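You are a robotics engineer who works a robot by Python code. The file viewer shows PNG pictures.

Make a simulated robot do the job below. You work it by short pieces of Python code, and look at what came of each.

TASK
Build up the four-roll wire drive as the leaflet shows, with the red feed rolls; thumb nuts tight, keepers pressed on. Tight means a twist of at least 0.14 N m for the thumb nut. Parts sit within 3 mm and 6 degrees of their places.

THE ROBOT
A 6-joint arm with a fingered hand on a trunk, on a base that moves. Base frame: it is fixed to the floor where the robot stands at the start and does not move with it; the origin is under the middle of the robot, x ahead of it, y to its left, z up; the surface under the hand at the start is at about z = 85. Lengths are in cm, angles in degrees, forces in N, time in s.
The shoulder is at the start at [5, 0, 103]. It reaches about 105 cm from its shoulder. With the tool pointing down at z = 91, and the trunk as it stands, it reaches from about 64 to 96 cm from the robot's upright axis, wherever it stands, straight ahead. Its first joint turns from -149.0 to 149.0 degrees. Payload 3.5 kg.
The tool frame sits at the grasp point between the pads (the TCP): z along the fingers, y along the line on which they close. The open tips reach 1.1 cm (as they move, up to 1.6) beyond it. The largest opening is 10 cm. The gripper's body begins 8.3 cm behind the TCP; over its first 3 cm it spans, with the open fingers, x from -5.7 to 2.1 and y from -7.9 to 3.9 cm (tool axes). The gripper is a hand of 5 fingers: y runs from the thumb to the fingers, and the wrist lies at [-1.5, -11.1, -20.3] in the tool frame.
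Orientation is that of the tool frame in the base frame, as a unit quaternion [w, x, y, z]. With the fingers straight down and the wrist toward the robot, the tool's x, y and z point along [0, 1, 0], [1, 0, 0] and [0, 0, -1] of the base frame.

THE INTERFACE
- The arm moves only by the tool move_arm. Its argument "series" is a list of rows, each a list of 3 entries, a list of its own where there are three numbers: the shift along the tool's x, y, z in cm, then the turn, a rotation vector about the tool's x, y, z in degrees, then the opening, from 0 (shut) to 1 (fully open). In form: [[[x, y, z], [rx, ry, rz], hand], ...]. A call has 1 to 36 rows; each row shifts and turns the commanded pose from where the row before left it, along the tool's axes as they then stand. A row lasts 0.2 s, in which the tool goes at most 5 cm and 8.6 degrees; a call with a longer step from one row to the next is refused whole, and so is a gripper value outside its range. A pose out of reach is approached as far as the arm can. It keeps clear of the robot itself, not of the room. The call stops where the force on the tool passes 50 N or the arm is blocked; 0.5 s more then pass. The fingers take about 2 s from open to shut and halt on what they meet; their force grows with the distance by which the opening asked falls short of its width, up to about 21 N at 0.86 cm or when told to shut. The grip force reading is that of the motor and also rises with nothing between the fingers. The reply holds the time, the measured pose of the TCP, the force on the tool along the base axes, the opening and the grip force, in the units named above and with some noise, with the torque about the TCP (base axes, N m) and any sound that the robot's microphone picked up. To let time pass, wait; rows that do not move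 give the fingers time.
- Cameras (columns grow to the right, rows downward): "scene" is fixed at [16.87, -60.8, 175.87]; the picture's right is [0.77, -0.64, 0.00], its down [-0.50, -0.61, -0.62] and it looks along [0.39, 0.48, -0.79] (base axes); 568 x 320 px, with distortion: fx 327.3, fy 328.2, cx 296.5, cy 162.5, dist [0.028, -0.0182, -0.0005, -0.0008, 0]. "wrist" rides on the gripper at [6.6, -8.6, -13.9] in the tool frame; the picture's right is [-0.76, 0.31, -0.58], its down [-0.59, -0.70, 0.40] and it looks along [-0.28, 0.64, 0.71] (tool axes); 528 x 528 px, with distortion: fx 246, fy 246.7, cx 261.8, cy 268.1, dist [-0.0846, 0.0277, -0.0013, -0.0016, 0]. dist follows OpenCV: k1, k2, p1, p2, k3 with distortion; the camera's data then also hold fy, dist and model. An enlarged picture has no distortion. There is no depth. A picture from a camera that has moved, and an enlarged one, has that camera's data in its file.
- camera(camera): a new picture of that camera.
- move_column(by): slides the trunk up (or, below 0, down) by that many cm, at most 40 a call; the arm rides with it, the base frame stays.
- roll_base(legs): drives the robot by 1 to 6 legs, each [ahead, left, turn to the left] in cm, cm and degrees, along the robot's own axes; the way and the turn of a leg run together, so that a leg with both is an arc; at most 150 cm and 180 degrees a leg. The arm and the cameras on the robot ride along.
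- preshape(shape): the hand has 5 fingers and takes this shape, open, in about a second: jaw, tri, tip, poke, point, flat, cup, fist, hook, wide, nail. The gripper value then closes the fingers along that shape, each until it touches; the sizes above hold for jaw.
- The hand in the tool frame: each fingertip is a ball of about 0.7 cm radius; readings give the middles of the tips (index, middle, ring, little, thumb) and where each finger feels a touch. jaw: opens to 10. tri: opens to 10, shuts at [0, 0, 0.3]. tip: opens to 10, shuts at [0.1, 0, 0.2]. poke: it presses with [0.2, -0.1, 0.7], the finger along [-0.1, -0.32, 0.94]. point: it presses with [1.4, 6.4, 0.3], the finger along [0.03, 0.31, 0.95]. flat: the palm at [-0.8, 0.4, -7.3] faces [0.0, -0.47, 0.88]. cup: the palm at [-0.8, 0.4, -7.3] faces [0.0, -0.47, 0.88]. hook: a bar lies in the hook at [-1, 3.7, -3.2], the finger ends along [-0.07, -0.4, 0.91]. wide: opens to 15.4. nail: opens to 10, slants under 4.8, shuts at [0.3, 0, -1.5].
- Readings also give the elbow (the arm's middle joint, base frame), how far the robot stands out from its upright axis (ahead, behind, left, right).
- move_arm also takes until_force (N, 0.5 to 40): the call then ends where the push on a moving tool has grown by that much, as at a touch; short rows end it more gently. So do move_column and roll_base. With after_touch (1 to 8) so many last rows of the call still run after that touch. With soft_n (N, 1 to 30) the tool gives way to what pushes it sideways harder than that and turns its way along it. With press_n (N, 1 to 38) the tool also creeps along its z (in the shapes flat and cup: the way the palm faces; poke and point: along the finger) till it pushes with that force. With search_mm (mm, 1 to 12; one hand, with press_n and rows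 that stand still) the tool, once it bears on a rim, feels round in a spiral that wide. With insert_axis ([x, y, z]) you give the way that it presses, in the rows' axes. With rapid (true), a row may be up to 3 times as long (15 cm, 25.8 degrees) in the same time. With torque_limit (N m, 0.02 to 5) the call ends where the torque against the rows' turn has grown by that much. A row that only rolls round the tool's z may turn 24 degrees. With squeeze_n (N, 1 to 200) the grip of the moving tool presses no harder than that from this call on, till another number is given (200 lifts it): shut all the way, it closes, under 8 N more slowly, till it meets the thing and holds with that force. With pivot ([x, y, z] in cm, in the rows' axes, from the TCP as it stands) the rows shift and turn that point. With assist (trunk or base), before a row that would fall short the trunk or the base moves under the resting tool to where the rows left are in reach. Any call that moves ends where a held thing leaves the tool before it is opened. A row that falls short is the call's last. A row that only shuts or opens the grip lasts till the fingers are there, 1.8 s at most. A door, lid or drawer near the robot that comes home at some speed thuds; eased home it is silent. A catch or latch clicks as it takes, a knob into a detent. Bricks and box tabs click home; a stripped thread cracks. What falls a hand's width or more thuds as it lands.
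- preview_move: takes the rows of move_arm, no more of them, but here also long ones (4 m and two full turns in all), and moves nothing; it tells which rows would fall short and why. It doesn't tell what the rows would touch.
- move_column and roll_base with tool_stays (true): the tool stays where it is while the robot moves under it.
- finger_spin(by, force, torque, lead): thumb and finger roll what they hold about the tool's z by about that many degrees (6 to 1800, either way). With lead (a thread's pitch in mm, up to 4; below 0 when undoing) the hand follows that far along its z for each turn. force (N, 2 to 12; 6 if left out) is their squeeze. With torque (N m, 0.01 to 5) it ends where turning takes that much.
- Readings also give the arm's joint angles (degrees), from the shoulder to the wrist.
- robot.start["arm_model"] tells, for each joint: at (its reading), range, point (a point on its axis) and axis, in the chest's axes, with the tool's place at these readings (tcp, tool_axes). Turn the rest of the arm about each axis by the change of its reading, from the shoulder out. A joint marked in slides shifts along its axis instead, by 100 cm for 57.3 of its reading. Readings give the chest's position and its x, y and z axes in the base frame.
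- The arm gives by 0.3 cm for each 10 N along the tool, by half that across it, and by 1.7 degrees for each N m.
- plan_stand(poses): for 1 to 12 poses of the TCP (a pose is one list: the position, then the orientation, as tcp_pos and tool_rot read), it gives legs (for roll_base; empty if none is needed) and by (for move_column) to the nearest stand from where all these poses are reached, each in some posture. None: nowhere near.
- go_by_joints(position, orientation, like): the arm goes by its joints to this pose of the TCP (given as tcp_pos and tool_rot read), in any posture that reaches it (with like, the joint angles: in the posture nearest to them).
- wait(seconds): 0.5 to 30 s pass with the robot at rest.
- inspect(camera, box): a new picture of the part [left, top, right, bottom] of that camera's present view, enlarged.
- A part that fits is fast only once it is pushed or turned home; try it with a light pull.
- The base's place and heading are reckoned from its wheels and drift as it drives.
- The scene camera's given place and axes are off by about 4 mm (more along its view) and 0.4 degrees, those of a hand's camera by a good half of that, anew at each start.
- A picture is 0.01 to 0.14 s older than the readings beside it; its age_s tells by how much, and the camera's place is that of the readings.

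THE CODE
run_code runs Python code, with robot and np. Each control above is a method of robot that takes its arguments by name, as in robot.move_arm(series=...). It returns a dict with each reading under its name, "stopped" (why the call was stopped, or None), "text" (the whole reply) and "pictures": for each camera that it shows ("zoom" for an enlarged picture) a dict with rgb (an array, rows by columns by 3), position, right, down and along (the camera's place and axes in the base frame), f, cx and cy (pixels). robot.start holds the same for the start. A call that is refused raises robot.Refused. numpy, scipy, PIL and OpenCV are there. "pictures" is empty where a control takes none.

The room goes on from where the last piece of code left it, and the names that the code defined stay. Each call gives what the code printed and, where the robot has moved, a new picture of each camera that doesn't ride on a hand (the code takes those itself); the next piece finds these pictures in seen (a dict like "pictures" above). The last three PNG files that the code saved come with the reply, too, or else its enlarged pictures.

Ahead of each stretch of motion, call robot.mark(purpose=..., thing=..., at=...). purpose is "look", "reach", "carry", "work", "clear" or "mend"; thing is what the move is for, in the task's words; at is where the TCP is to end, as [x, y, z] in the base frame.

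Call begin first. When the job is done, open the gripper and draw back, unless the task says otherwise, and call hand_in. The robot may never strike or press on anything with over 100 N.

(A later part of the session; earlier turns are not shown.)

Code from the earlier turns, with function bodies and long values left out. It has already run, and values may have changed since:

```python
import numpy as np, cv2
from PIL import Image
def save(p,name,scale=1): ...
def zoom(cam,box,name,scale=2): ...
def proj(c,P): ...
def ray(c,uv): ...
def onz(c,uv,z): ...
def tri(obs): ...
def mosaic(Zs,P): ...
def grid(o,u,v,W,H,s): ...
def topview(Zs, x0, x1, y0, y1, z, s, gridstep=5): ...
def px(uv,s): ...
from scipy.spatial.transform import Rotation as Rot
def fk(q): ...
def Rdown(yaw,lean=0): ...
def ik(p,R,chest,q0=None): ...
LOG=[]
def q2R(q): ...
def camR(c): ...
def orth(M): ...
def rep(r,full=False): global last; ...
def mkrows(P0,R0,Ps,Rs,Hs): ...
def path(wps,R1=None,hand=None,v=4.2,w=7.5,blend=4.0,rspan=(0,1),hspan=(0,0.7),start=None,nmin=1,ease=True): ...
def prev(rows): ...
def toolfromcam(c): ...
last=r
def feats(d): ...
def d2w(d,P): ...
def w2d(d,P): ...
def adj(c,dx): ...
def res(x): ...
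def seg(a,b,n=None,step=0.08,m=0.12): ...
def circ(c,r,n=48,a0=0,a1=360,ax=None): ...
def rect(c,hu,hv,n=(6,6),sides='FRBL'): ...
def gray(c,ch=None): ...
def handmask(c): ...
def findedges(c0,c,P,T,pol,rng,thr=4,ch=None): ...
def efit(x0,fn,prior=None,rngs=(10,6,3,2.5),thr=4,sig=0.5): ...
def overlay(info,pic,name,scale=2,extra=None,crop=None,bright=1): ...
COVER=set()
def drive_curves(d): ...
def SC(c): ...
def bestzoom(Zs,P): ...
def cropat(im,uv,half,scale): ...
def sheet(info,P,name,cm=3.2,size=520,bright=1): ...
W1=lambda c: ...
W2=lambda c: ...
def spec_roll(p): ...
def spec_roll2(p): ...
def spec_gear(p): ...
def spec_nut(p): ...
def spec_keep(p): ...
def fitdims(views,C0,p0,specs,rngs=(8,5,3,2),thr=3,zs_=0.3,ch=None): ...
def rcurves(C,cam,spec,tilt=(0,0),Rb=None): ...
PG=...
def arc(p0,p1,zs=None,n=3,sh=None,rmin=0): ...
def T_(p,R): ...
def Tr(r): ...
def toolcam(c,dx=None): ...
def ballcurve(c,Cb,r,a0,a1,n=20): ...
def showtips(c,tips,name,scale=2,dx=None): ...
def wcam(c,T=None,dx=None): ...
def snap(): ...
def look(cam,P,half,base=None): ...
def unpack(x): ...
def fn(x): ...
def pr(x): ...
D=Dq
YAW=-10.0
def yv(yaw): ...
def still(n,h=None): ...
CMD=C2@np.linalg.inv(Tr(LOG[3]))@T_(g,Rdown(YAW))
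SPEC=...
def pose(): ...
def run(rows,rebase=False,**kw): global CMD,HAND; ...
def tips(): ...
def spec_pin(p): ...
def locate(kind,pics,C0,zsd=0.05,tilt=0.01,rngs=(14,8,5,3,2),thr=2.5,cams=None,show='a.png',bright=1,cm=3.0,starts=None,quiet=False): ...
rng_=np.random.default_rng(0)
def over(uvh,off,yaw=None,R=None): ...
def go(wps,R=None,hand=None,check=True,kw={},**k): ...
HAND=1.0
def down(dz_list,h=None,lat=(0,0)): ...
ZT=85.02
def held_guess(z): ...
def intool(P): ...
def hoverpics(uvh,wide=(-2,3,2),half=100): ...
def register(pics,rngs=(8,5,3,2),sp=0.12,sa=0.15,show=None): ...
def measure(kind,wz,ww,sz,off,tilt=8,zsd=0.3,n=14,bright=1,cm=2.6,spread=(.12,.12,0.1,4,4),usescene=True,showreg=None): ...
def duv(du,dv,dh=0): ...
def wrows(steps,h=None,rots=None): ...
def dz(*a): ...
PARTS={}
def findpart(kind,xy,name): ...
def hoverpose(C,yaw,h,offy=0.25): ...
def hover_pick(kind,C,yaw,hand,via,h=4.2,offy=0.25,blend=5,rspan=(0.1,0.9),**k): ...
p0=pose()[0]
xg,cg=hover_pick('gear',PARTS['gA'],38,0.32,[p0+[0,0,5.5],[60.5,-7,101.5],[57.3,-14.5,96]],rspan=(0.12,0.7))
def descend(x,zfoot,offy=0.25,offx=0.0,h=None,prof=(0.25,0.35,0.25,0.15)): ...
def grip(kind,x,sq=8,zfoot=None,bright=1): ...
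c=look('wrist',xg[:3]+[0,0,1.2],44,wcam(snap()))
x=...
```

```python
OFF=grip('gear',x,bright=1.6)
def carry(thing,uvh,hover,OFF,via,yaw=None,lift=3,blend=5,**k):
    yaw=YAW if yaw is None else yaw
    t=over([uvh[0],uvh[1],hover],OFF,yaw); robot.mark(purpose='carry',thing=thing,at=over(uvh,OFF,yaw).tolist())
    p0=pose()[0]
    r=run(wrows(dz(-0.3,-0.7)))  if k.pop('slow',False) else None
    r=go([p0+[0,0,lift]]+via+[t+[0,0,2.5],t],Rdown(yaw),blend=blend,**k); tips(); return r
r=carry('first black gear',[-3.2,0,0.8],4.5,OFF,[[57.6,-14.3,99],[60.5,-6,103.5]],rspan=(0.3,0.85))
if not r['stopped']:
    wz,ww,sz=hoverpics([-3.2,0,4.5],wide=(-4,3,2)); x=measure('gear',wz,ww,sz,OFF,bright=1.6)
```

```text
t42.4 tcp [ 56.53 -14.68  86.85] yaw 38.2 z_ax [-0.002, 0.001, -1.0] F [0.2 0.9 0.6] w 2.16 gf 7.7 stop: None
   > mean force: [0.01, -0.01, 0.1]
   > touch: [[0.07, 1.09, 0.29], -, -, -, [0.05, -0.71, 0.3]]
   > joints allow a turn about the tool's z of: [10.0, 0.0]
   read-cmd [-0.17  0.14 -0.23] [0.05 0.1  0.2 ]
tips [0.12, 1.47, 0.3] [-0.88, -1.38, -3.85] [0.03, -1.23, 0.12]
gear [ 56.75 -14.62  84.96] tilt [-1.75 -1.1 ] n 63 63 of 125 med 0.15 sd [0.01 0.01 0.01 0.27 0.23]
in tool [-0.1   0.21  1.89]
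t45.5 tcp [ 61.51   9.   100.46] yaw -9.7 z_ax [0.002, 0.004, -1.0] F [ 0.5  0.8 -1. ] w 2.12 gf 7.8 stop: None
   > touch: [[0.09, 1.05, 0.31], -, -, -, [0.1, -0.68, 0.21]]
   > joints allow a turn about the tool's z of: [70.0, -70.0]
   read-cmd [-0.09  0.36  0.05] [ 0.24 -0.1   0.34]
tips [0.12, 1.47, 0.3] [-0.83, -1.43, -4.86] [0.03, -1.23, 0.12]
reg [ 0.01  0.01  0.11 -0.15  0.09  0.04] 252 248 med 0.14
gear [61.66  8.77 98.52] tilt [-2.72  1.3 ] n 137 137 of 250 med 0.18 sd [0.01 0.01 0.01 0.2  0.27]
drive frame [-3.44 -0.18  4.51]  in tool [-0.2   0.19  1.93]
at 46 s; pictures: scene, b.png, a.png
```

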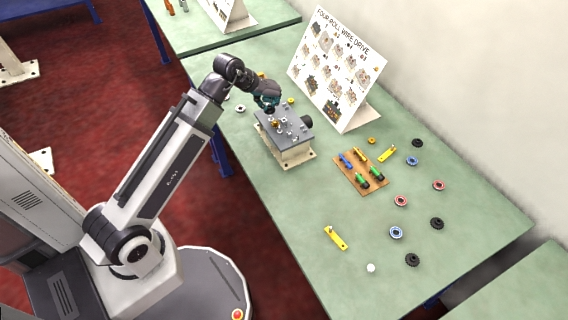

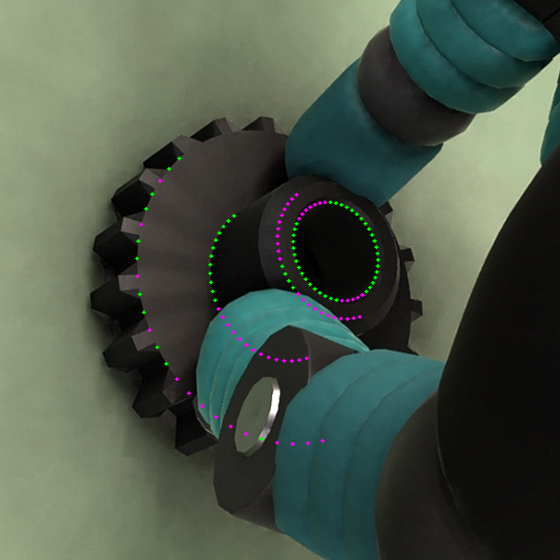

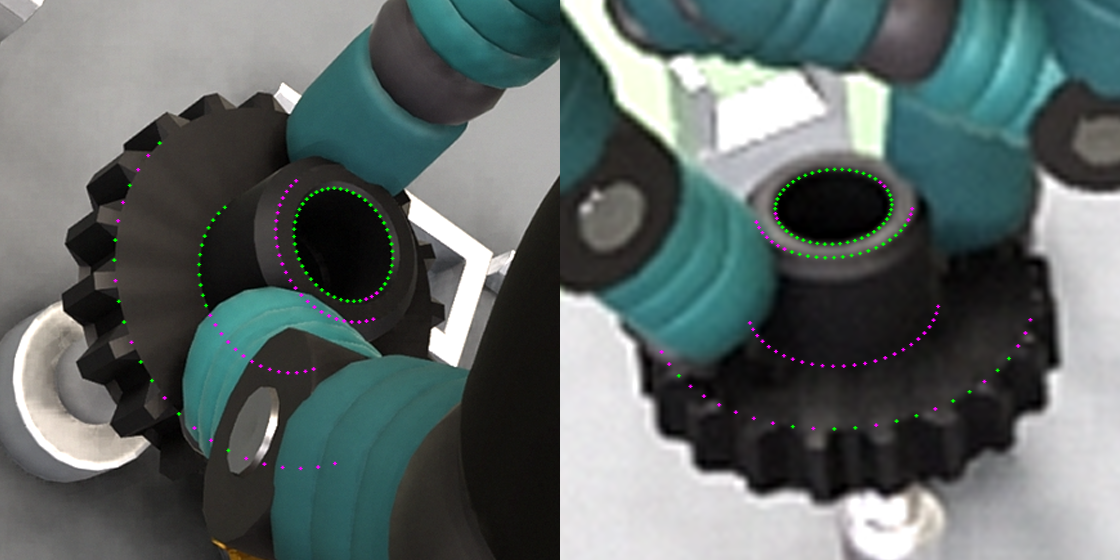

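```python
def insert(x,uvh,h_app,force=4,extra=0.12,step=0.3,fix=1.0,yawfix=0,napp=2,slowend=True,**kw):
    "x: measured foot and tilt; bring the foot over uvh at height h_app, upright, then lower it"
    P0,R0=pose(); Rc=Rot.from_rotvec(np.radians([0,0,yawfix])).as_matrix()@Rot.from_rotvec(-fix*np.radians([x[3],x[4],0])).as_matrix()
    tg=d2w(D,[uvh[0],uvh[1],h_app]); P1=Rc@(P0-x[:3])+tg; R1=Rc@R0
    rv=Rot.from_matrix(R0.T@R1).as_rotvec()
    Ps=[P0+(P1-P0)*f for f in np.arange(1,napp+1)/napp]; Rs=[R0@Rot.from_rotvec(rv*f).as_matrix() for f in np.arange(1,napp+1)/napp]
    d=h_app-uvh[2]+extra; tail=[0.15,0.1,0.1] if slowend else []
    n=max(1,int(np.ceil((d-sum(tail))/step))); ds_=[(d-sum(tail))/n]*n+tail
    for s in np.cumsum(ds_): Ps.append(P1-[0,0,s]); Rs.append(R1)
    z0=last['tcp_pos'][2]; h0=w2d(D,x[:3])[2]
    r=run(mkrows(P0,R0,Ps,Rs,[HAND]*len(Ps)),until_force=force,**kw); tips()
    print('foot now about h=%.2f (seat %.2f)'%(h0-(z0-last['tcp_pos'][2]),uvh[2])); return r
insert(x,[-3.2,0,0.8],3.8)
wz,ww,sz=hoverpics([-3.2,0,2],wide=(-4,3,2)); x=measure('gear',wz,ww,sz,intool(x)*0+[-0.15,0.19,1.93],bright=1.6)
```

```text
t48.7 tcp [61.51  8.42 96.66] yaw -9.7 z_ax [0.02, 0.056, -0.998] F [1.  0.7 2. ] w 1.82 gf 7.7 stop: None
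   > touch: [[0.05, 1.02, 0.25], -, -, -, [0.07, -0.78, 0.25]]
   > joints allow a turn about the tool's z of: [70.0, -70.0]
   read-cmd [-0.18  0.15  0.09] [0.5  0.11 0.35]
tips [0.12, 1.47, 0.3] [-0.83, -1.43, -4.86] [0.03, -1.23, 0.12]
foot now about h=0.71 (seat 0.80)
reg [ 0.01 -0.1   0.02 -0.07 -0.02  0.12] 177 176 med 0.20
gear [61.82  8.41 94.79] tilt [-1.72  0.31] n 76 75 of 250 med 0.36 sd [0.02 0.01 0.01 0.24 0.41]
drive frame [-3.11  0.04  0.77]  in tool [-0.07  0.29  1.88]
at 49 s; pictures: scene, a.png
```

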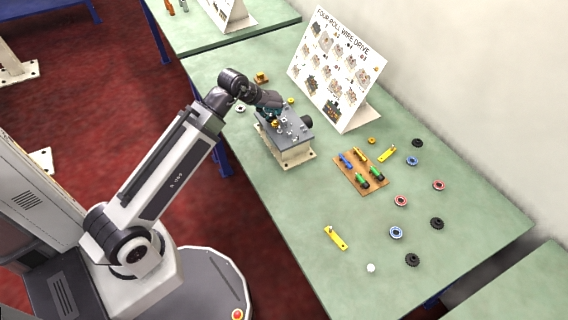

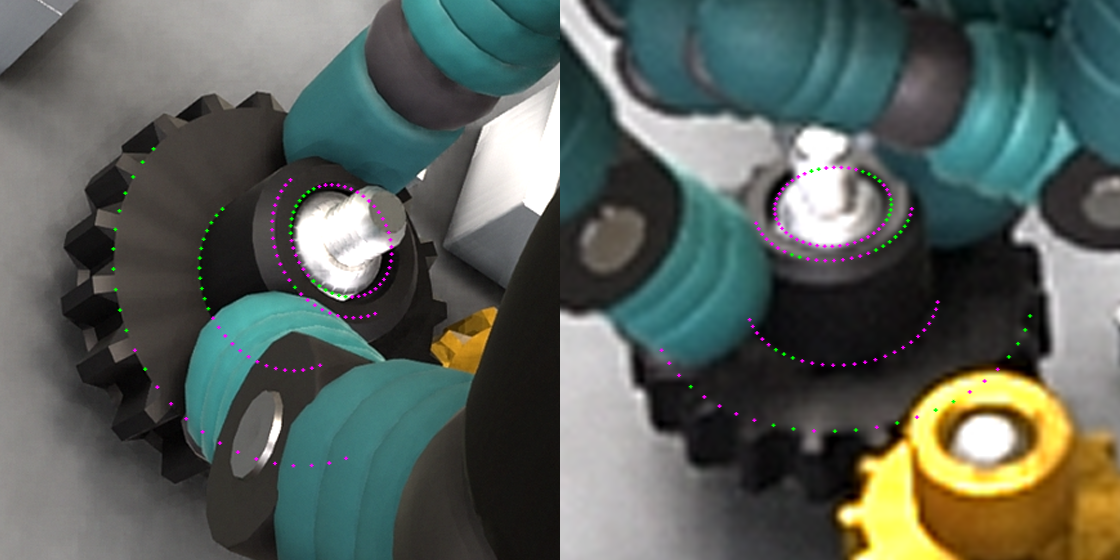

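```python
COVER.add('gearL')
def release(thing,h):
    robot.mark(purpose='clear',thing=thing,at=(pose()[0]+[0,0,4]).tolist()); return run(still(1,h))
release('first black gear',0.31)
robot.mark(purpose='reach',thing='second black gear',at=hoverpose(PARTS['gB'],-10,1.95).tolist())
p0=pose()[0]
xg,cg=hover_pick('gear',PARTS['gB'],-10,0.32,[p0+[0,0,6],[63,-12,102],[64,-45,96]],offy=0.2,blend=7)
```

```text
t50.2 tcp [61.58  8.41 96.68] yaw -9.7 z_ax [0.019, 0.058, -0.998] F [-0.3  0.2 -0.6] w 3.39 gf 0.1 stop: None
   > mean force: [0.12, 0.16, 1.24]
   > joints allow a turn about the tool's z of: [70.0, -70.0]
   read-cmd [-0.11  0.14  0.11] [0.59 0.19 0.36]
t55.1 tcp [ 64.05 -53.31  88.82] yaw -9.5 z_ax [-0.003, 0.01, -1.0] F [0.2 0.5 0.2] w 3.35 gf 0.0 stop: None
   > joints allow a turn about the tool's z of: [130.0, -30.0]
   read-cmd [ 0.25  0.25 -0.4 ] [0.59 0.19 0.51]
tips [0.01, 2.27, 0.45] [-1.0, -1.14, -3.19] [0.04, -2.39, 0.23]
gear [ 64.07 -53.67  85.06] tilt [ 0. -0.] n 92 92 of 125 med 0.16 sd [0.01 0.01 0.01 0.01 0.01]
in tool [-0.39  0.09  3.76]
at 55 s; pictures: scene, a.png
```

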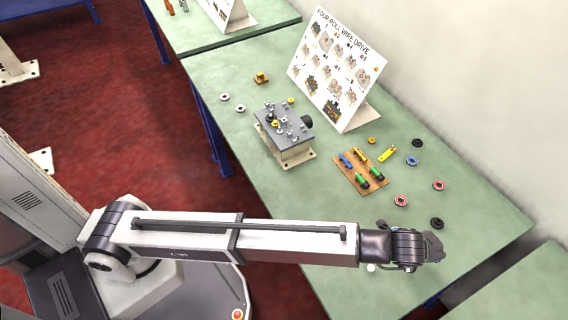

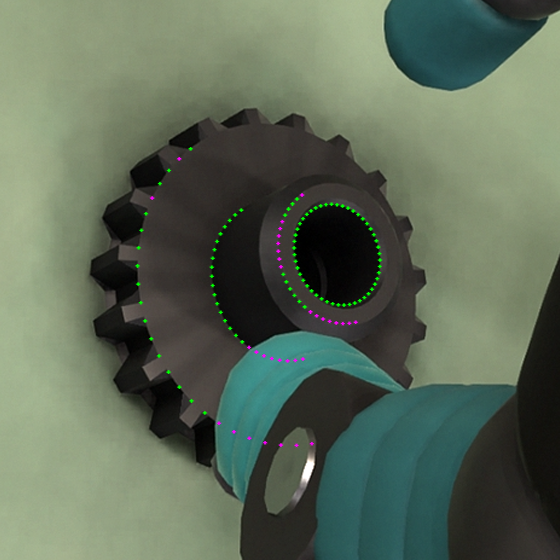

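```python
def applyG(dp,dr,about=None):
    global CMD
    Rg=Rot.from_rotvec(np.radians(dr)).as_matrix(); a=CMD[:3,3] if about is None else np.array(about,float)
    CMD=T_(Rg@(CMD[:3,3]-a)+a+dp,Rg@CMD[:3,:3])
applyG(np.array([-0.06,0.1,0]),[0.42,0.0,0.33],[60.91,5.28,96.63])
PK_=np.diag([.06]*3+[.08]*3)**2
def skew(v): return np.array([[0,-v[2],v[1]],[v[2],0,-v[0]],[-v[1],v[0],0]])
def kf(r,moved,pvar=0,rvar=0):
    global PK_
    F=np.eye(6);F[:3,3:]=-skew(moved)*np.pi/180
    PK_=F@PK_@F.T+np.diag(list(np.ones(3)*(1e-4+np.asarray(pvar)))+[1e-5+rvar]*3)
    er=Tr(r)[:3,3]-CMD[:3,3]; ea=np.degrees(Rot.from_matrix(Tr(r)[:3,:3]@CMD[:3,:3].T).as_rotvec())
    print('   read-cmd',er,ea)
    if np.linalg.norm(moved)<1 and np.max(pvar)==0: return
    K=PK_@np.linalg.inv(PK_+np.diag([.15]*3+[.3]*3)**2); d=K@np.r_[er,ea]; PK_=(np.eye(6)-K)@PK_; applyG(d[:3],d[3:])
import re
def run(rows,**kw):
    global HAND,CMD
    for i in range(0,len(rows),36):
        rs=rows[i:i+36]; C0=CMD.copy()
        r=robot.move_arm(series=rs,**kw); rep(r)
        Ts=[C0]
        for a,b,h in rs: Ts.append(Ts[-1]@T_(a,Rot.from_rotvec(np.radians(b)).as_matrix()))
        st=r['stopped']; HAND=rs[-1][2]
        if not st and not('press_n' in kw or 'soft_n' in kw): CMD=Ts[-1]; kf(r,CMD[:3,3]-C0[:3,3])
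        elif st and 'is now the measured one' in r['text']:
            CMD=Tr(r); globals()['PK_']=np.diag([.1]*3+[.2]*3)**2
        else:
            m=re.search(r'in row (\d+)',str(st)); k=int(m.group(1)) if m else len(rs)
            HAND=rs[k-1][2]; CMD=Ts[k].copy()
            kf(r,CMD[:3,3]-C0[:3,3],pvar=(np.array([0.3,0.3,4]) if ('search_mm' in kw or 'soft_n' in kw) else np.array([0.002,0.002,4])))
        if st: break
    return r
print(Tr(last)[:3,3]-CMD[:3,3])
def descend(x,zfoot,offy=0.25,offx=0.0,h=None,prof=(0.25,0.35,0.25,0.15),kind=None,bright=1,yaw=None):
    "lower from the hover so that the part's foot is at (offx,offy,zfoot) in the tool frame; hand upright"
    P0,R0=pose(); Rr=Tr(last)[:3,:3]; yw=np.degrees(np.arctan2(R0[1,1],R0[0,1])) if yaw is None else yaw; R1=Rdown(yw)
    dP=x[:3]-(R1@R0.T@Rr)@np.array([offx,offy,zfoot])-Tr(last)[:3,3]
    cl=np.cumsum((0.5,0.5,0,0)); cz=np.cumsum(prof); rv=Rot.from_matrix(R0.T@R1).as_rotvec()
    run(mkrows(P0,R0,[P0+dP*[l,l,z] for l,z in zip(cl,cz)],[R0@Rot.from_rotvec(rv*l).as_matrix() for l in cl],[HAND if h is None else h]*4))
    if kind:
        c=look('wrist',x[:3]+[0,0,1.2],44,wcam(snap()))
        x,info=locate(kind,[c],x[:3],zsd=0.15,starts=np.vstack([np.zeros(5),rng_.normal(size=(10,5))*[.15,.15,0.05,0,0]]),thr=1.5,bright=bright)
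    print('part in tool',intool(x)); return x
x=descend(xg,1.95,offy=0.2,kind='gear',bright=1.6)
def okgrasp(x,zfoot,tolx=0.16,tolz=0.13):
    t=np.array(last['fingertips']); pt=intool(x); return abs(pt[0]-(t[0,0]+t[4,0])/2)<tolx and abs(pt[2]-zfoot)<tolz
if okgrasp(x,1.95): OFF=grip('gear',x,bright=1.6)
```

```text
[-0.03  0.08  0.03]
t56.4 tcp [ 63.78 -53.66  86.86] yaw -9.5 z_ax [-0.0, -0.003, -1.0] F [-0.4  1.1  0.3] w 3.35 gf 0.1 stop: None
   > joints allow a turn about the tool's z of: [130.0, -30.0]
   read-cmd [-0.13  0.06 -0.12] [-0.16  0.01  0.18]
gear [ 63.99 -53.62  84.93] tilt [ 0. -0.] n 88 88 of 125 med 0.15 sd [0.01 0.01 0.01 0.01 0.01]
part in tool [0.08 0.2  1.93]
t58.1 tcp [ 63.77 -53.63  86.91] yaw -9.5 z_ax [-0.0, -0.003, -1.0] F [-0.4 -0.5  1.4] w 1.52 gf 8.2 stop: None
   > mean force: [-0.12, 0.0, 0.63]
   > touch: [[0.19, 1.08, 0.46], -, -, -, [-0.04, -1.2, 0.7]]
   > joints allow a turn about the tool's z of: [130.0, -30.0]
   read-cmd [-0.12  0.08 -0.05] [-0.15  0.01  0.16]
tips [0.11, 1.31, 0.28] [-1.01, -1.59, -3.81] [-0.01, -1.54, 0.31]
gear [ 63.96 -53.57  85.  ] tilt [-0.32 -3.62] n 81 81 of 125 med 0.14 sd [0.01 0.01 0.01 0.17 0.24]
in tool [0.1  0.18 1.91]
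at 58 s; pictures: scene, a.png, b.png
```

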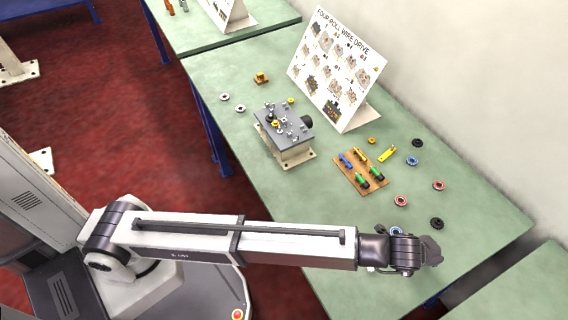

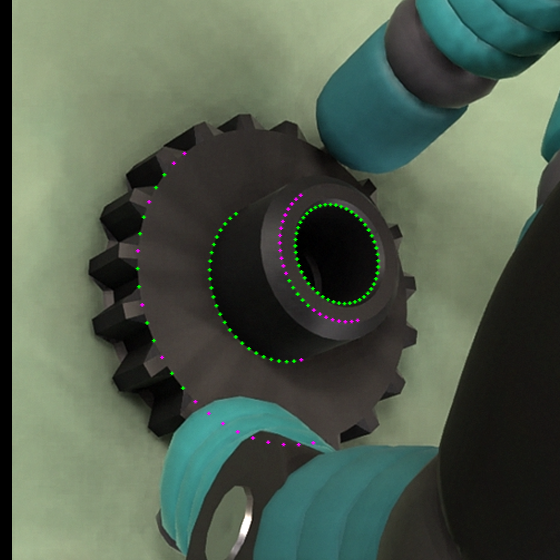

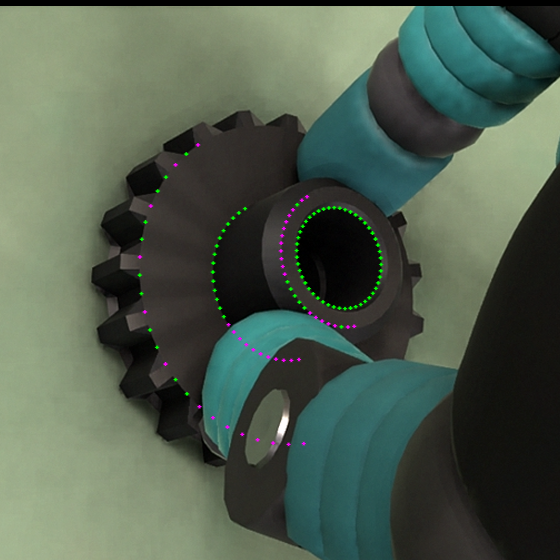

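```python
r=carry('second black gear',[3.2,0,0.8],4.5,OFF,[[64,-42,97],[62,-12,103.5]],lift=4,blend=6)
if not r['stopped']:
    wz,ww,sz=hoverpics([3.2,0,4.5],wide=(-1,3,2),half=110); x=measure('gear',wz,ww,sz,OFF,bright=1.6)
```

```text
t62.9 tcp [ 60.35   2.3  100.33] yaw -10.2 z_ax [0.0, 0.003, -1.0] F [ 0.1 -0.5 -0.3] w 1.3 gf 3.5 stop: None
   > touch: [[0.23, 0.93, 0.3], -, -, -, [0.1, -0.94, 0.32]]
   > joints allow a turn about the tool's z of: [70.0, -60.0]
   read-cmd [-0.14  0.16 -0.1 ] [ 0.16 -0.01 -0.23]
tips [0.11, 1.31, 0.28] [-0.85, -1.52, -4.4] [0.08, -1.51, 0.29]
reg [ 0.11  0.14  0.   -0.02 -0.01  0.05] 323 323 med 0.16
gear [60.42  2.35 98.47] tilt [ 0.24 -3.9 ] n 146 145 of 250 med 0.27 sd [0.01 0.01 0.01 0.18 0.28]
drive frame [ 3.1  -0.29  4.46]  in tool [0.06 0.06 1.86]
at 63 s; pictures: scene, a.png
```

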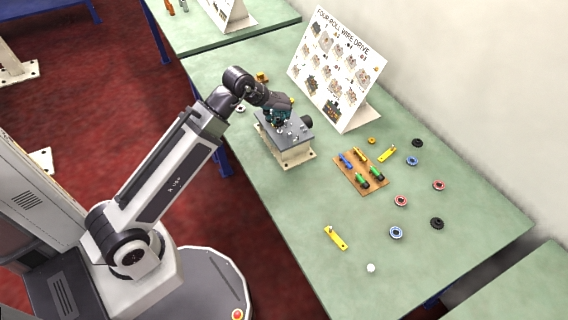

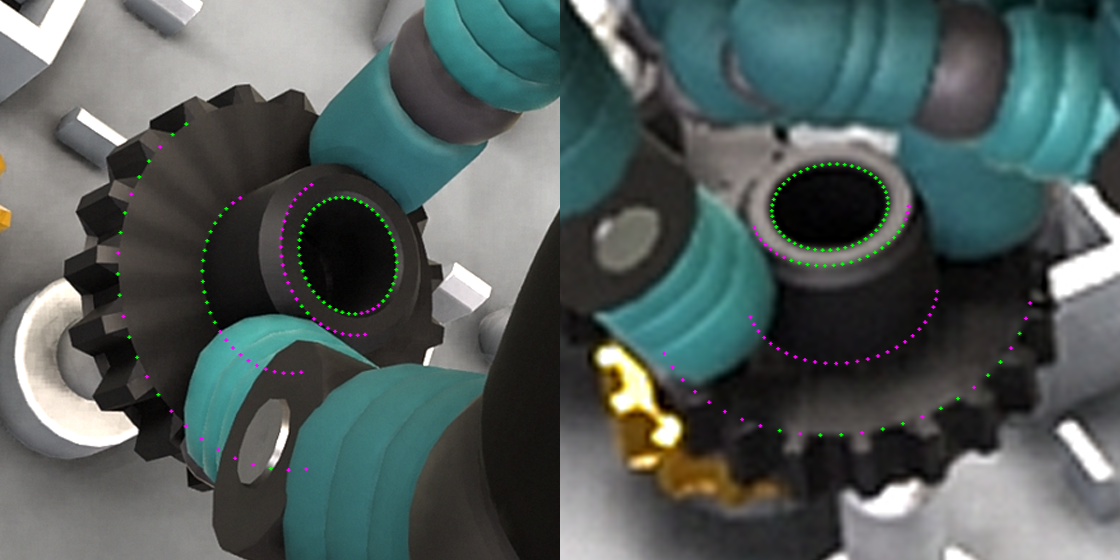

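```python
OFF=intool(x)
insert(x,[3.2,0,0.8],3.85)
wz,ww,sz=hoverpics([3.2,0,2],wide=(-1,3,2),half=110); x=measure('gear',wz,ww,sz,OFF,bright=1.6); save(ww,'b.png',1.5)
```

```text
t65.0 tcp [60.66  1.97 98.46] yaw -10.3 z_ax [-0.067, -0.007, -0.998] F [-0.6 -0.1  0. ] w 1.8 gf 5.5 stop: stopped in row 8: the force on the tool changed by as much as was asked; the commanded pose now lies on the row's line, as far along as the tool got
   > touch: [[0.2, 1.15, 0.4], -, -, -, [0.12, -0.95, 0.56]]
   > joints allow a turn about the tool's z of: [70.0, -60.0]
   > stopped in row 8: the force on the tool changed by as much as was asked; the commanded pose now lies on the row's line, as far along as the tool got
   read-cmd [-0.2  -0.05  0.37] [-0.15 -0.04 -0.23]
tips [0.11, 1.31, 0.28] [-0.87, -1.45, -4.7] [-0.1, -1.32, 0.33]
foot now about h=2.59 (seat 0.80)
reg [ 0.   -0.15 -0.06  0.02  0.01  0.1 ] 246 246 med 0.14
gear [60.8   2.19 96.71] tilt [-1.33  0.66] n 140 139 of 250 med 0.29 sd [0.01 0.01 0.01 0.21 0.26]
drive frame [3.19 0.11 2.69]  in tool [0.28 0.21 1.74]
at 65 s; pictures: scene, a.png, b.png
```

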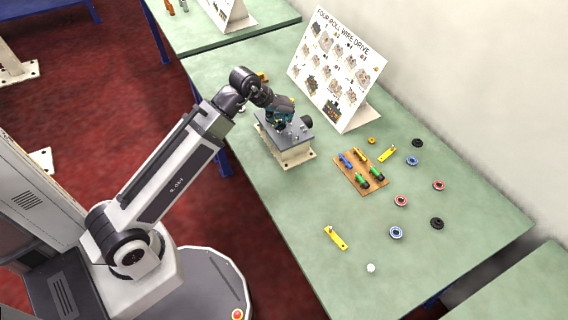

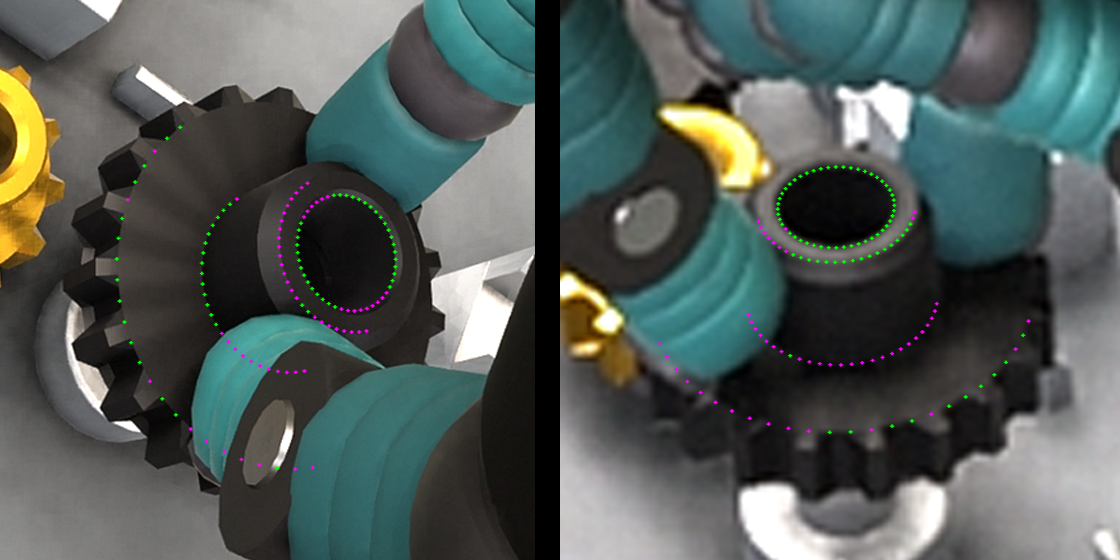

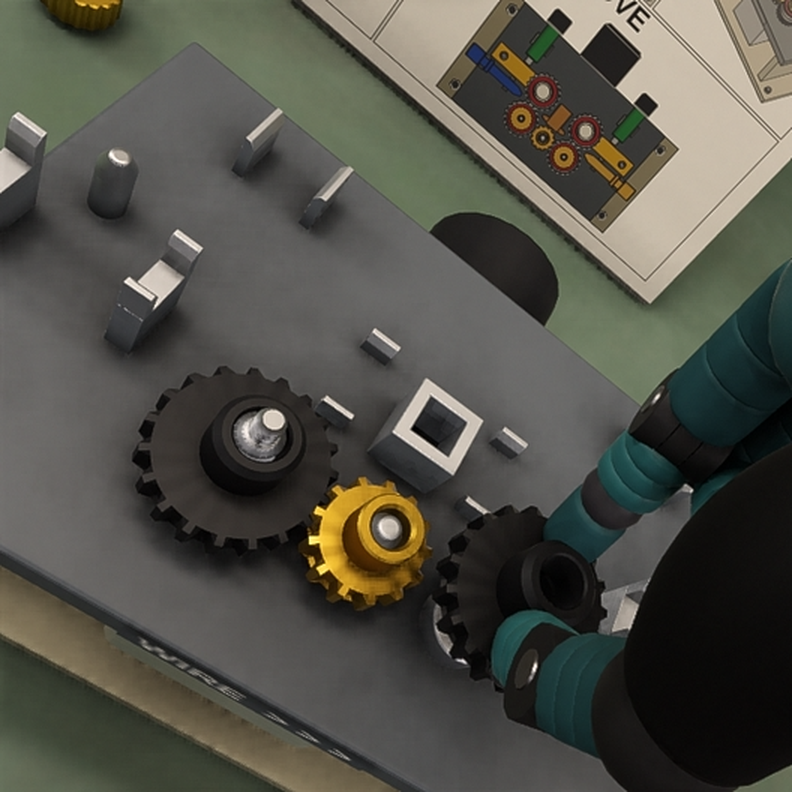

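```python
OFF=intool(x)
insert(x,[3.2,-0.02,0.8],2.65,napp=1,fix=0.6,force=5)
wz,ww,sz=hoverpics([3.2,0,2],wide=(-1,3,2),half=110); x=measure('gear',wz,ww,sz,OFF,bright=1.6); save(ww,'b.png',1.5)
```

```text
t67.6 tcp [60.67  2.03 96.68] yaw -10.2 z_ax [-0.061, 0.011, -0.998] F [-0.1 -0.3  0.8] w 1.16 gf 7.0 stop: stopped in row 10: the force on the tool changed by as much as was asked; the commanded pose now lies on the row's line, as far along as the tool got
   > touch: [[0.18, 1.01, 0.4], -, -, -, [0.12, -1.01, 0.4]]
   > joints allow a turn about the tool's z of: [70.0, -60.0]
   > stopped in row 10: the force on the tool changed by as much as was asked; the commanded pose now lies on the row's line, as far along as the tool got
   read-cmd [0.01 0.04 0.24] [ 0.09  0.04 -0.28]
tips [0.09, 1.32, 0.33] [-0.77, -1.49, -4.89] [0.04, -1.47, 0.28]
foot now about h=0.91 (seat 0.80)
reg [ 0.03 -0.03 -0.03 -0.02  0.01  0.04] 208 208 med 0.14
gear [60.12  2.37 95.09] tilt [ 4.61 20.42] n 98 92 of 250 med 0.48 sd [0.02 0.02 0.01 0.44 0.46]
drive frame [ 3.13 -0.58  1.07]  in tool [ 0.23 -0.5   1.63]
at 68 s; pictures: scene, a.png, b.png
```

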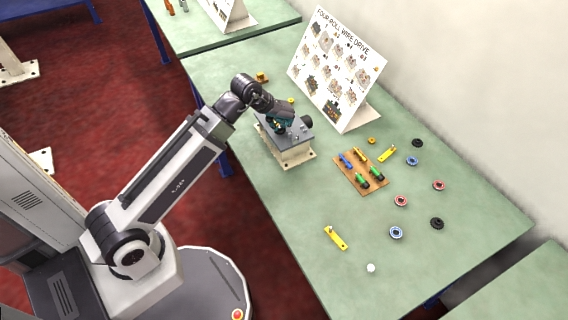

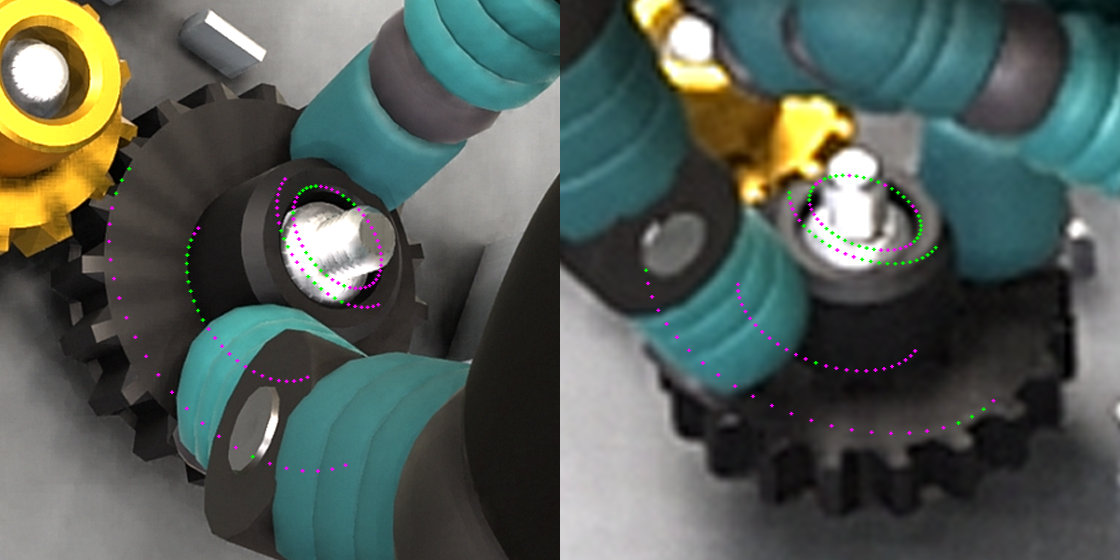

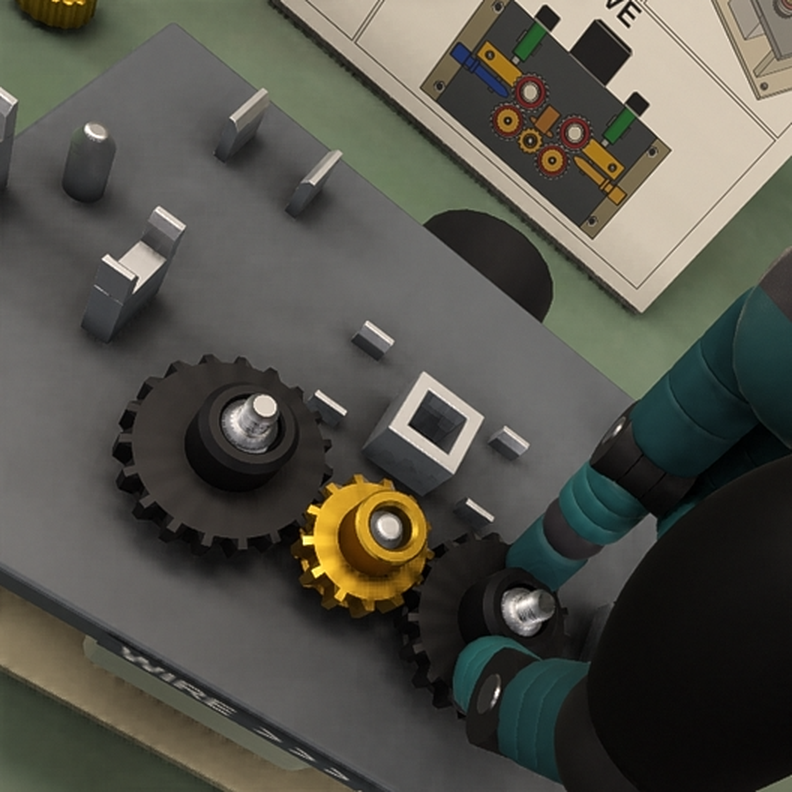

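```python
COVER.add('gearR')
release('second black gear',0.31)
robot.mark(purpose='reach',thing='first red feed roll',at=hoverpose(PARTS['r1'],-10,1.15).tolist())
p0=pose()[0]
xr,cr=hover_pick('roll',PARTS['r1'],-10,0.5,[p0+[0,0,5.5],[62,18,101.5],[61.2,28,95]],h=3.6,offy=0.1,blend=5,hspan=(0.2,0.7))
sz=look('scene',d2w(D,[0,1,2]),47); save(sz,'b.png',2.5)
SPEC['gearon']=([('near',PG['rh'],PG['hd'],-1,80),('near',PG['rr'],PG['hd'],1,75),('near',PG['rt'],PG['h'],1,80)],None)
for uu in (-3.2,3.2):
    im=cv2.resize(np.asarray(sz['rgb']).astype(np.uint8),None,fx=3,fy=3,interpolation=cv2.INTER_CUBIC) if uu<0 else im
    for p in (proj(SC(sz),rcurves(d2w(D,[uu,0,0.8]),SC(sz),SPEC['gearon'][0])[0])+.5)*3-.5: cv2.circle(im,(int(round(p[0])),int(round(p[1]))),1,(0,255,0),-1)
Image.fromarray(im[250:800,550:1250]).resize((1400,1100),Image.LANCZOS).save('b.png')
```

```text
t69.7 tcp [60.67  2.03 96.68] yaw -10.2 z_ax [-0.061, 0.011, -0.998] F [-0.1  0.3 -0.1] w 3.47 gf 0.0 stop: None
   > mean force: [0.08, 0.05, 0.04]
   > joints allow a turn about the tool's z of: [70.0, -60.0]
   read-cmd [-0.    0.03  0.  ] [ 0.08  0.04 -0.27]
t72.5 tcp [61.13 28.89 88.59] yaw -10.2 z_ax [-0.002, -0.004, -1.0] F [-0.3 -0.3  1. ] w 5.49 gf 0.1 stop: None
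   > joints allow a turn about the tool's z of: [70.0, -90.0]
   read-cmd [ 0.21  0.31 -0.03] [-0.23  0.1  -0.23]
tips [0.11, 3.24, 0.38] [-0.9, -1.14, -3.29] [-0.02, -3.26, 0.28]
roll [60.9  28.59 85.05] tilt [-0. -0.] n 93 93 of 96 med 0.18 sd [0.   0.01 0.01 0.01 0.01]
in tool [-0.32 -0.17  3.54]
at 73 s; pictures: scene, a.png, b.png
```

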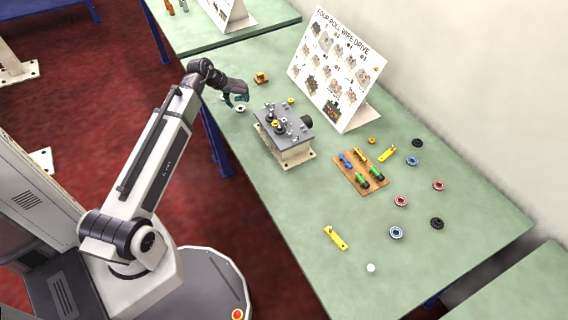

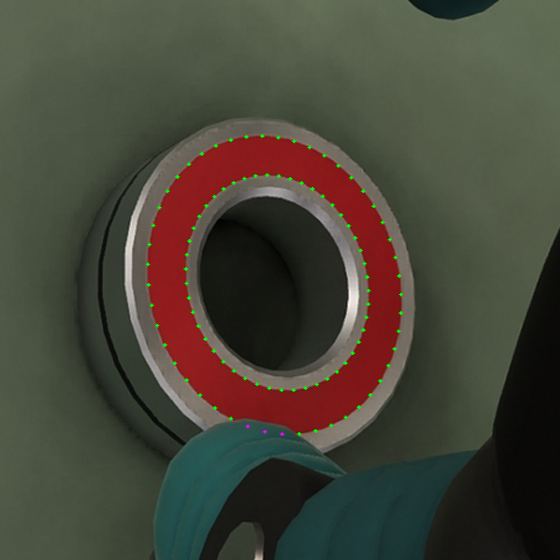

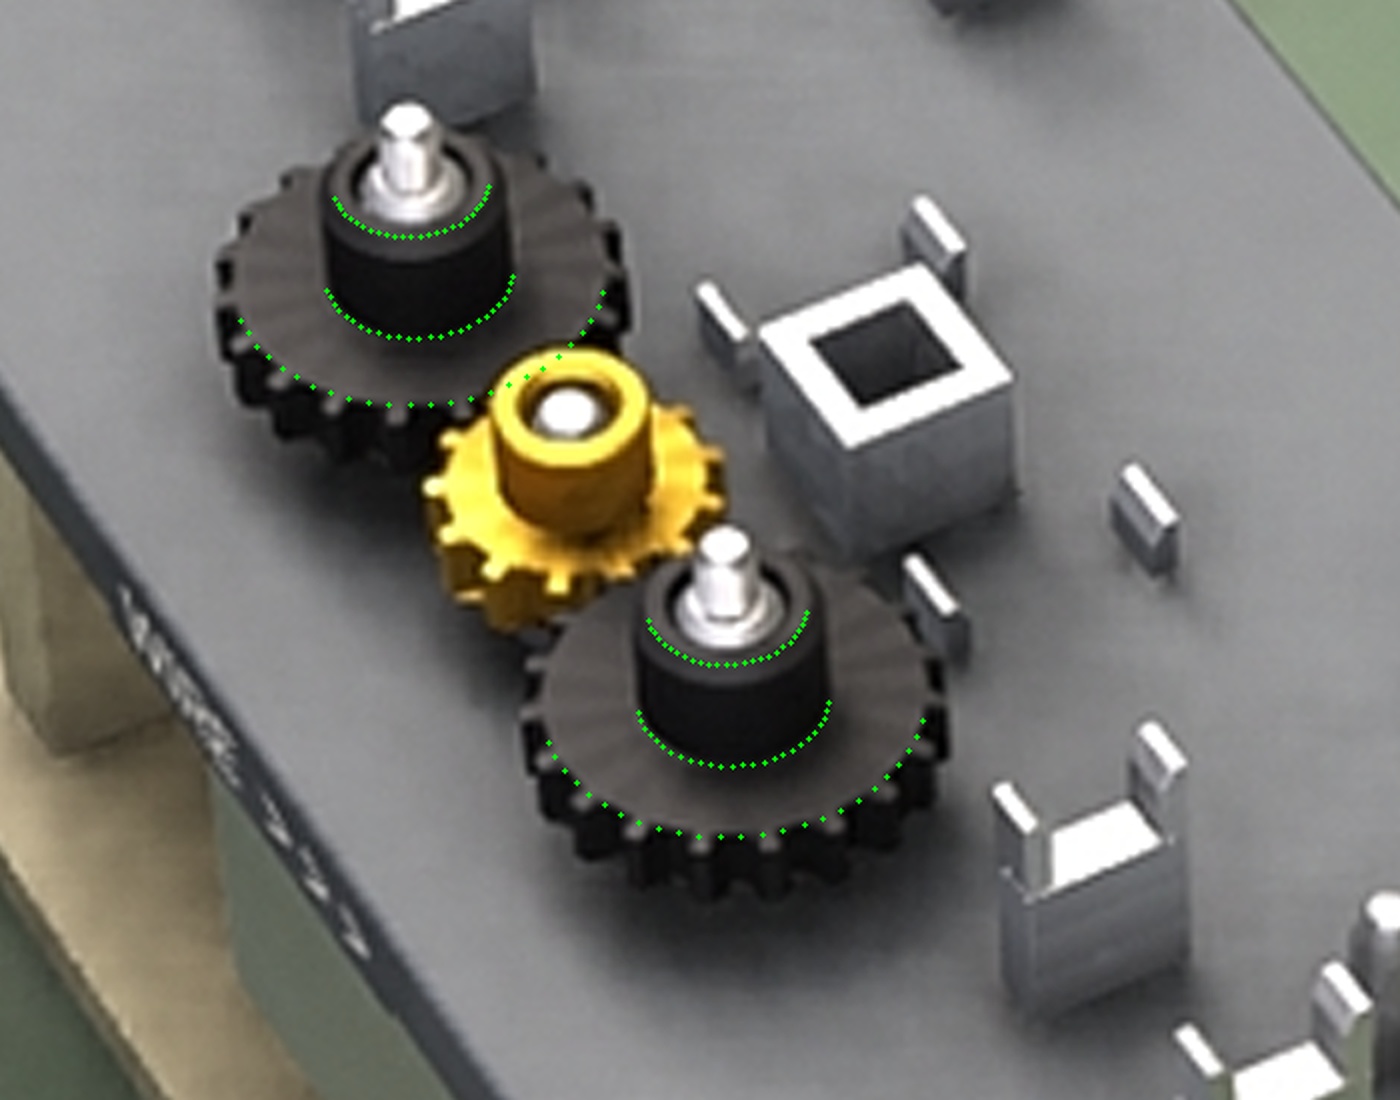

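```python
x=descend(xr,1.16,offy=0.1,offx=0.03,kind='roll')
if okgrasp(x,1.16,0.2,0.15):
    OFF=grip('roll',x)
    r=carry('first red feed roll',[-3.2,0,1.62],4.3,OFF,[[61.3,27,97],[62,17,102.5]],lift=4,blend=5)
    if not r['stopped']:
        wz,ww,sz=hoverpics([-3.2,0,4.5],wide=(-4,3,2)); x=measure('roll',wz,ww,sz,OFF)
```

```text
t73.8 tcp [60.77 28.25 86.33] yaw -10.2 z_ax [-0.002, -0.004, -1.0] F [-0.3  0.4 -0.6] w 5.49 gf 0.2 stop: None
   > joints allow a turn about the tool's z of: [70.0, -90.0]
   read-cmd [ 0.11 -0.08  0.1 ] [-0.24  0.1  -0.2 ]
roll [60.88 28.59 85.11] tilt [-0. -0.] n 96 96 of 96 med 0.21 sd [0.01 0.01 0.01 0.01 0.01]
part in tool [0.36 0.05 1.22]
at 74 s; pictures: scene, a.png
```

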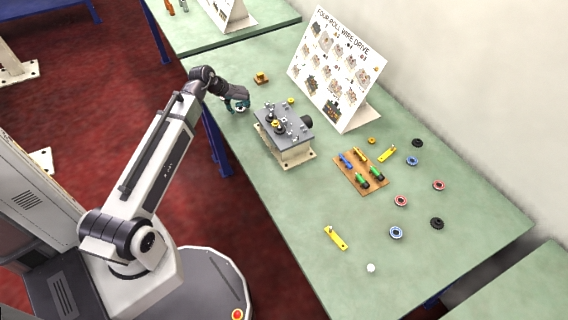

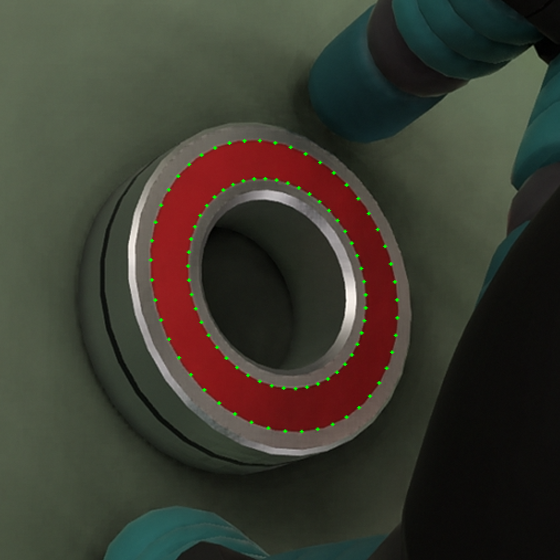

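```python
run([[[0.3,-0.03,0.05],[0,0,0],HAND]]+still(1))
OFF=grip('roll',x)
TAIL=[0.5,0.3,0.15]
def go(wps,R=None,hand=None,check=True,kw={},tail=None,**k):
    wps=[np.array(p,float) for p in wps]
    if tail: wps[-1]=wps[-1]+[0,0,sum(tail)]
    rows=path(wps,R,hand,**k)
    if tail:
        Rf=pose()[1] if R is None else R
        rows+=[[(Rf.T@[0,0,-d]).round(4).tolist(),[0,0,0],rows[-1][2]] for d in tail]
    if check:
        r=robot.preview_move(series=rows[:36])
        if 'every row is in reach' not in r['text']: print(len(rows),r['text']); raise RuntimeError('not in reach')
    return run(rows,**kw)
def carry(thing,uvh,hover,OFF,via,yaw=None,lift=3,blend=5,**k):
    yaw=YAW if yaw is None else yaw
    t=over([uvh[0],uvh[1],hover],OFF,yaw); robot.mark(purpose='carry',thing=thing,at=over(uvh,OFF,yaw).tolist())
    p0=pose()[0]
    r=go([p0+[0,0,lift]]+via+[t+[0,0,3.2],t],Rdown(yaw),blend=blend,tail=TAIL,**k); tips(); return r
def hover_pick(kind,C,yaw,hand,via,h=4.2,offy=0.25,blend=5,rspan=(0.1,0.9),**k):
    t=hoverpose(C,yaw,h,offy)
    go(via+[t+[0,0,3.2],t],Rdown(yaw),hand=hand,blend=blend,rspan=rspan,tail=TAIL,**k); tips()
    c=look('wrist',C+[0,0,1.5],44,wcam(snap()))
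    if kind is None: return None,c
    x,info=locate(kind,[c],np.r_[C[:2],ZT],zsd=0.1,starts=np.vstack([np.zeros(5),rng_.normal(size=(10,5))*[.15,.15,0,0,0]]),thr=1.5,bright=1.6 if kind=='gear' else 1)
    print('in tool',intool(x)); return x,c
if abs(OFF[0])<0.3:
    r=carry('first red feed roll',[-3.2,0,1.62],4.3,OFF,[[61.3,27,97],[62,17,102.5]],lift=4,blend=5)
    if not r['stopped']:
        wz,ww,sz=hoverpics([-3.2,0,4.5],wide=(-4,3,2)); x=measure('roll',wz,ww,sz,OFF)
```

```text
t74.3 tcp [60.68 28.55 86.16] yaw -10.2 z_ax [-0.002, -0.004, -1.0] F [ 0.4  0.2 -0.8] w 5.49 gf 0.1 stop: None
   > joints allow a turn about the tool's z of: [70.0, -90.0]
   read-cmd [-0.03 -0.06 -0.05] [-0.23  0.1  -0.18]
t77.2 tcp [60.69 28.55 86.17] yaw -10.2 z_ax [-0.002, -0.004, -1.0] F [ 0.2 -0.1  0.1] w 3.41 gf 8.0 stop: None
   > mean force: [-0.08, 0.08, -0.12]
   > touch: [[-0.04, 2.48, 0.31], -, -, -, [0.11, -1.15, 0.22]]
   > joints allow a turn about the tool's z of: [70.0, -90.0]
   read-cmd [-0.02 -0.06 -0.04] [-0.23  0.1  -0.18]
tips [0.17, 2.95, 0.41] [-0.77, -1.43, -3.89] [0.13, -1.64, 0.12]
roll [61.38 28.55 85.04] tilt [ 0.12 -0.05] n 95 95 of 96 med 0.24 sd [0.01 0.01 0.01 0.13 0.13]
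in tool [0.13 0.68 1.13]
t80.2 tcp [61.07  8.42 99.53] yaw -10.2 z_ax [-0.002, -0.004, -1.0] F [ 0.4 -0.8 -1.1] w 3.29 gf 7.9 stop: None
   > touch: [[0.01, 2.69, 0.37], -, -, -, [0.18, -0.95, 0.14]]
   > joints allow a turn about the tool's z of: [70.0, -70.0]
   read-cmd [-0.03 -0.07  0.09] [-0.24  0.1  -0.23]
tips [0.17, 2.95, 0.41] [-0.79, -1.54, -5.04] [0.13, -1.64, 0.12]
reg [-0.01 -0.02 -0.02 -0.1   0.05  0.09] 162 157 med 0.16
roll [61.81  8.39 98.36] tilt [ 0.2  -0.73] n 161 161 of 192 med 0.26 sd [0.   0.   0.01 0.12 0.13]
drive frame [-3.09  0.04  4.35]  in tool [0.1  0.74 1.16]
at 80 s; pictures: scene, b.png, a.png
```

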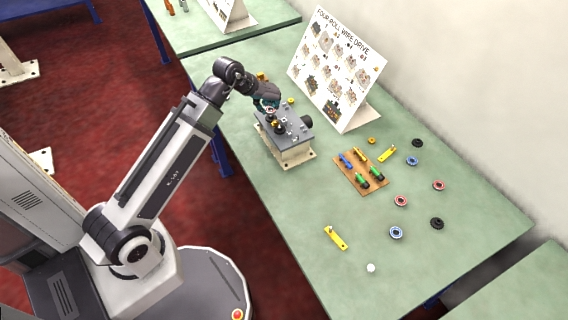

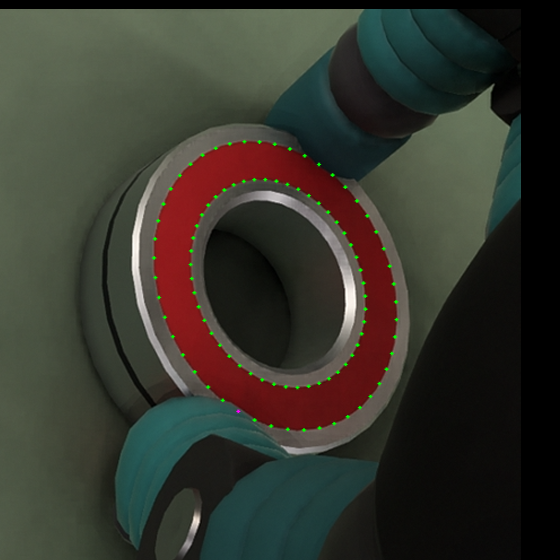

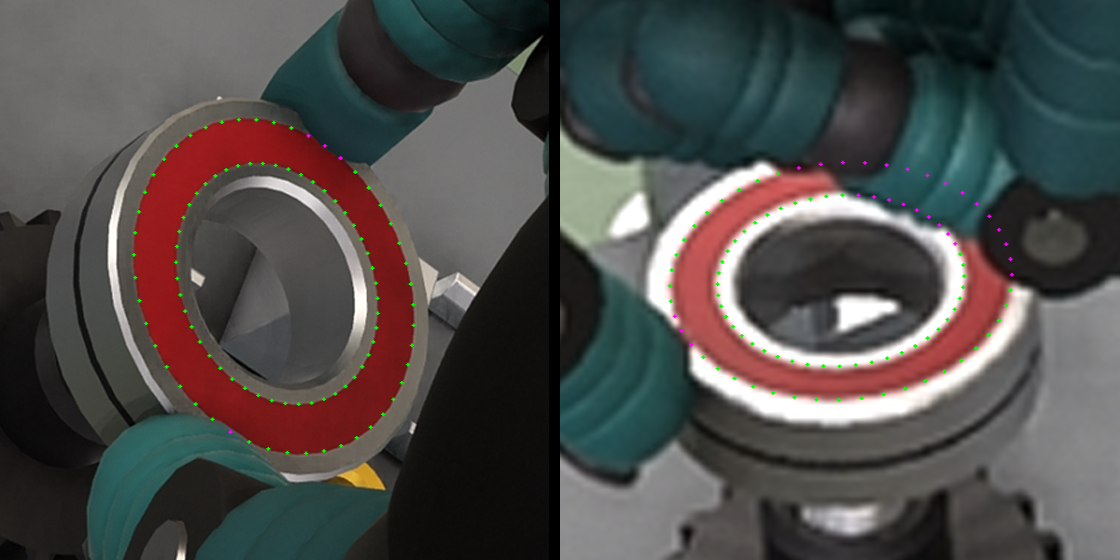

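```python
OFF=intool(x)
insert(x,[-3.2,0,1.62],3.3,force=5,napp=3,step=0.3)
wz,ww,sz=hoverpics([-3.2,0,2.5],wide=(-4,3,2)); x=measure('roll',wz,ww,sz,OFF)
```

```text
t82.9 tcp [61.    8.55 96.79] yaw -10.3 z_ax [-0.013, -0.006, -1.0] F [-0.3 -0.7  0.3] w 3.29 gf 7.8 stop: None
   > touch: [[0.07, 2.68, 0.41], -, -, -, [0.08, -0.97, 0.19]]
   > joints allow a turn about the tool's z of: [70.0, -70.0]
   read-cmd [-0.09 -0.05  0.16] [-0.13  0.02 -0.29]
tips [-0.02, 3.01, 0.42] [-0.79, -1.54, -5.04] [0.13, -1.64, 0.12]
foot now about h=1.61 (seat 1.62)
reg [ 0.02 -0.    0.04 -0.01 -0.01  0.07] 191 191 med 0.21
roll [61.8   8.48 95.63] tilt [-0.29 -0.39] n 162 161 of 192 med 0.25 sd [0.   0.   0.01 0.12 0.12]
drive frame [-3.17  0.01  1.62]  in tool [0.08 0.82 1.15]
at 83 s; pictures: scene, a.png
```

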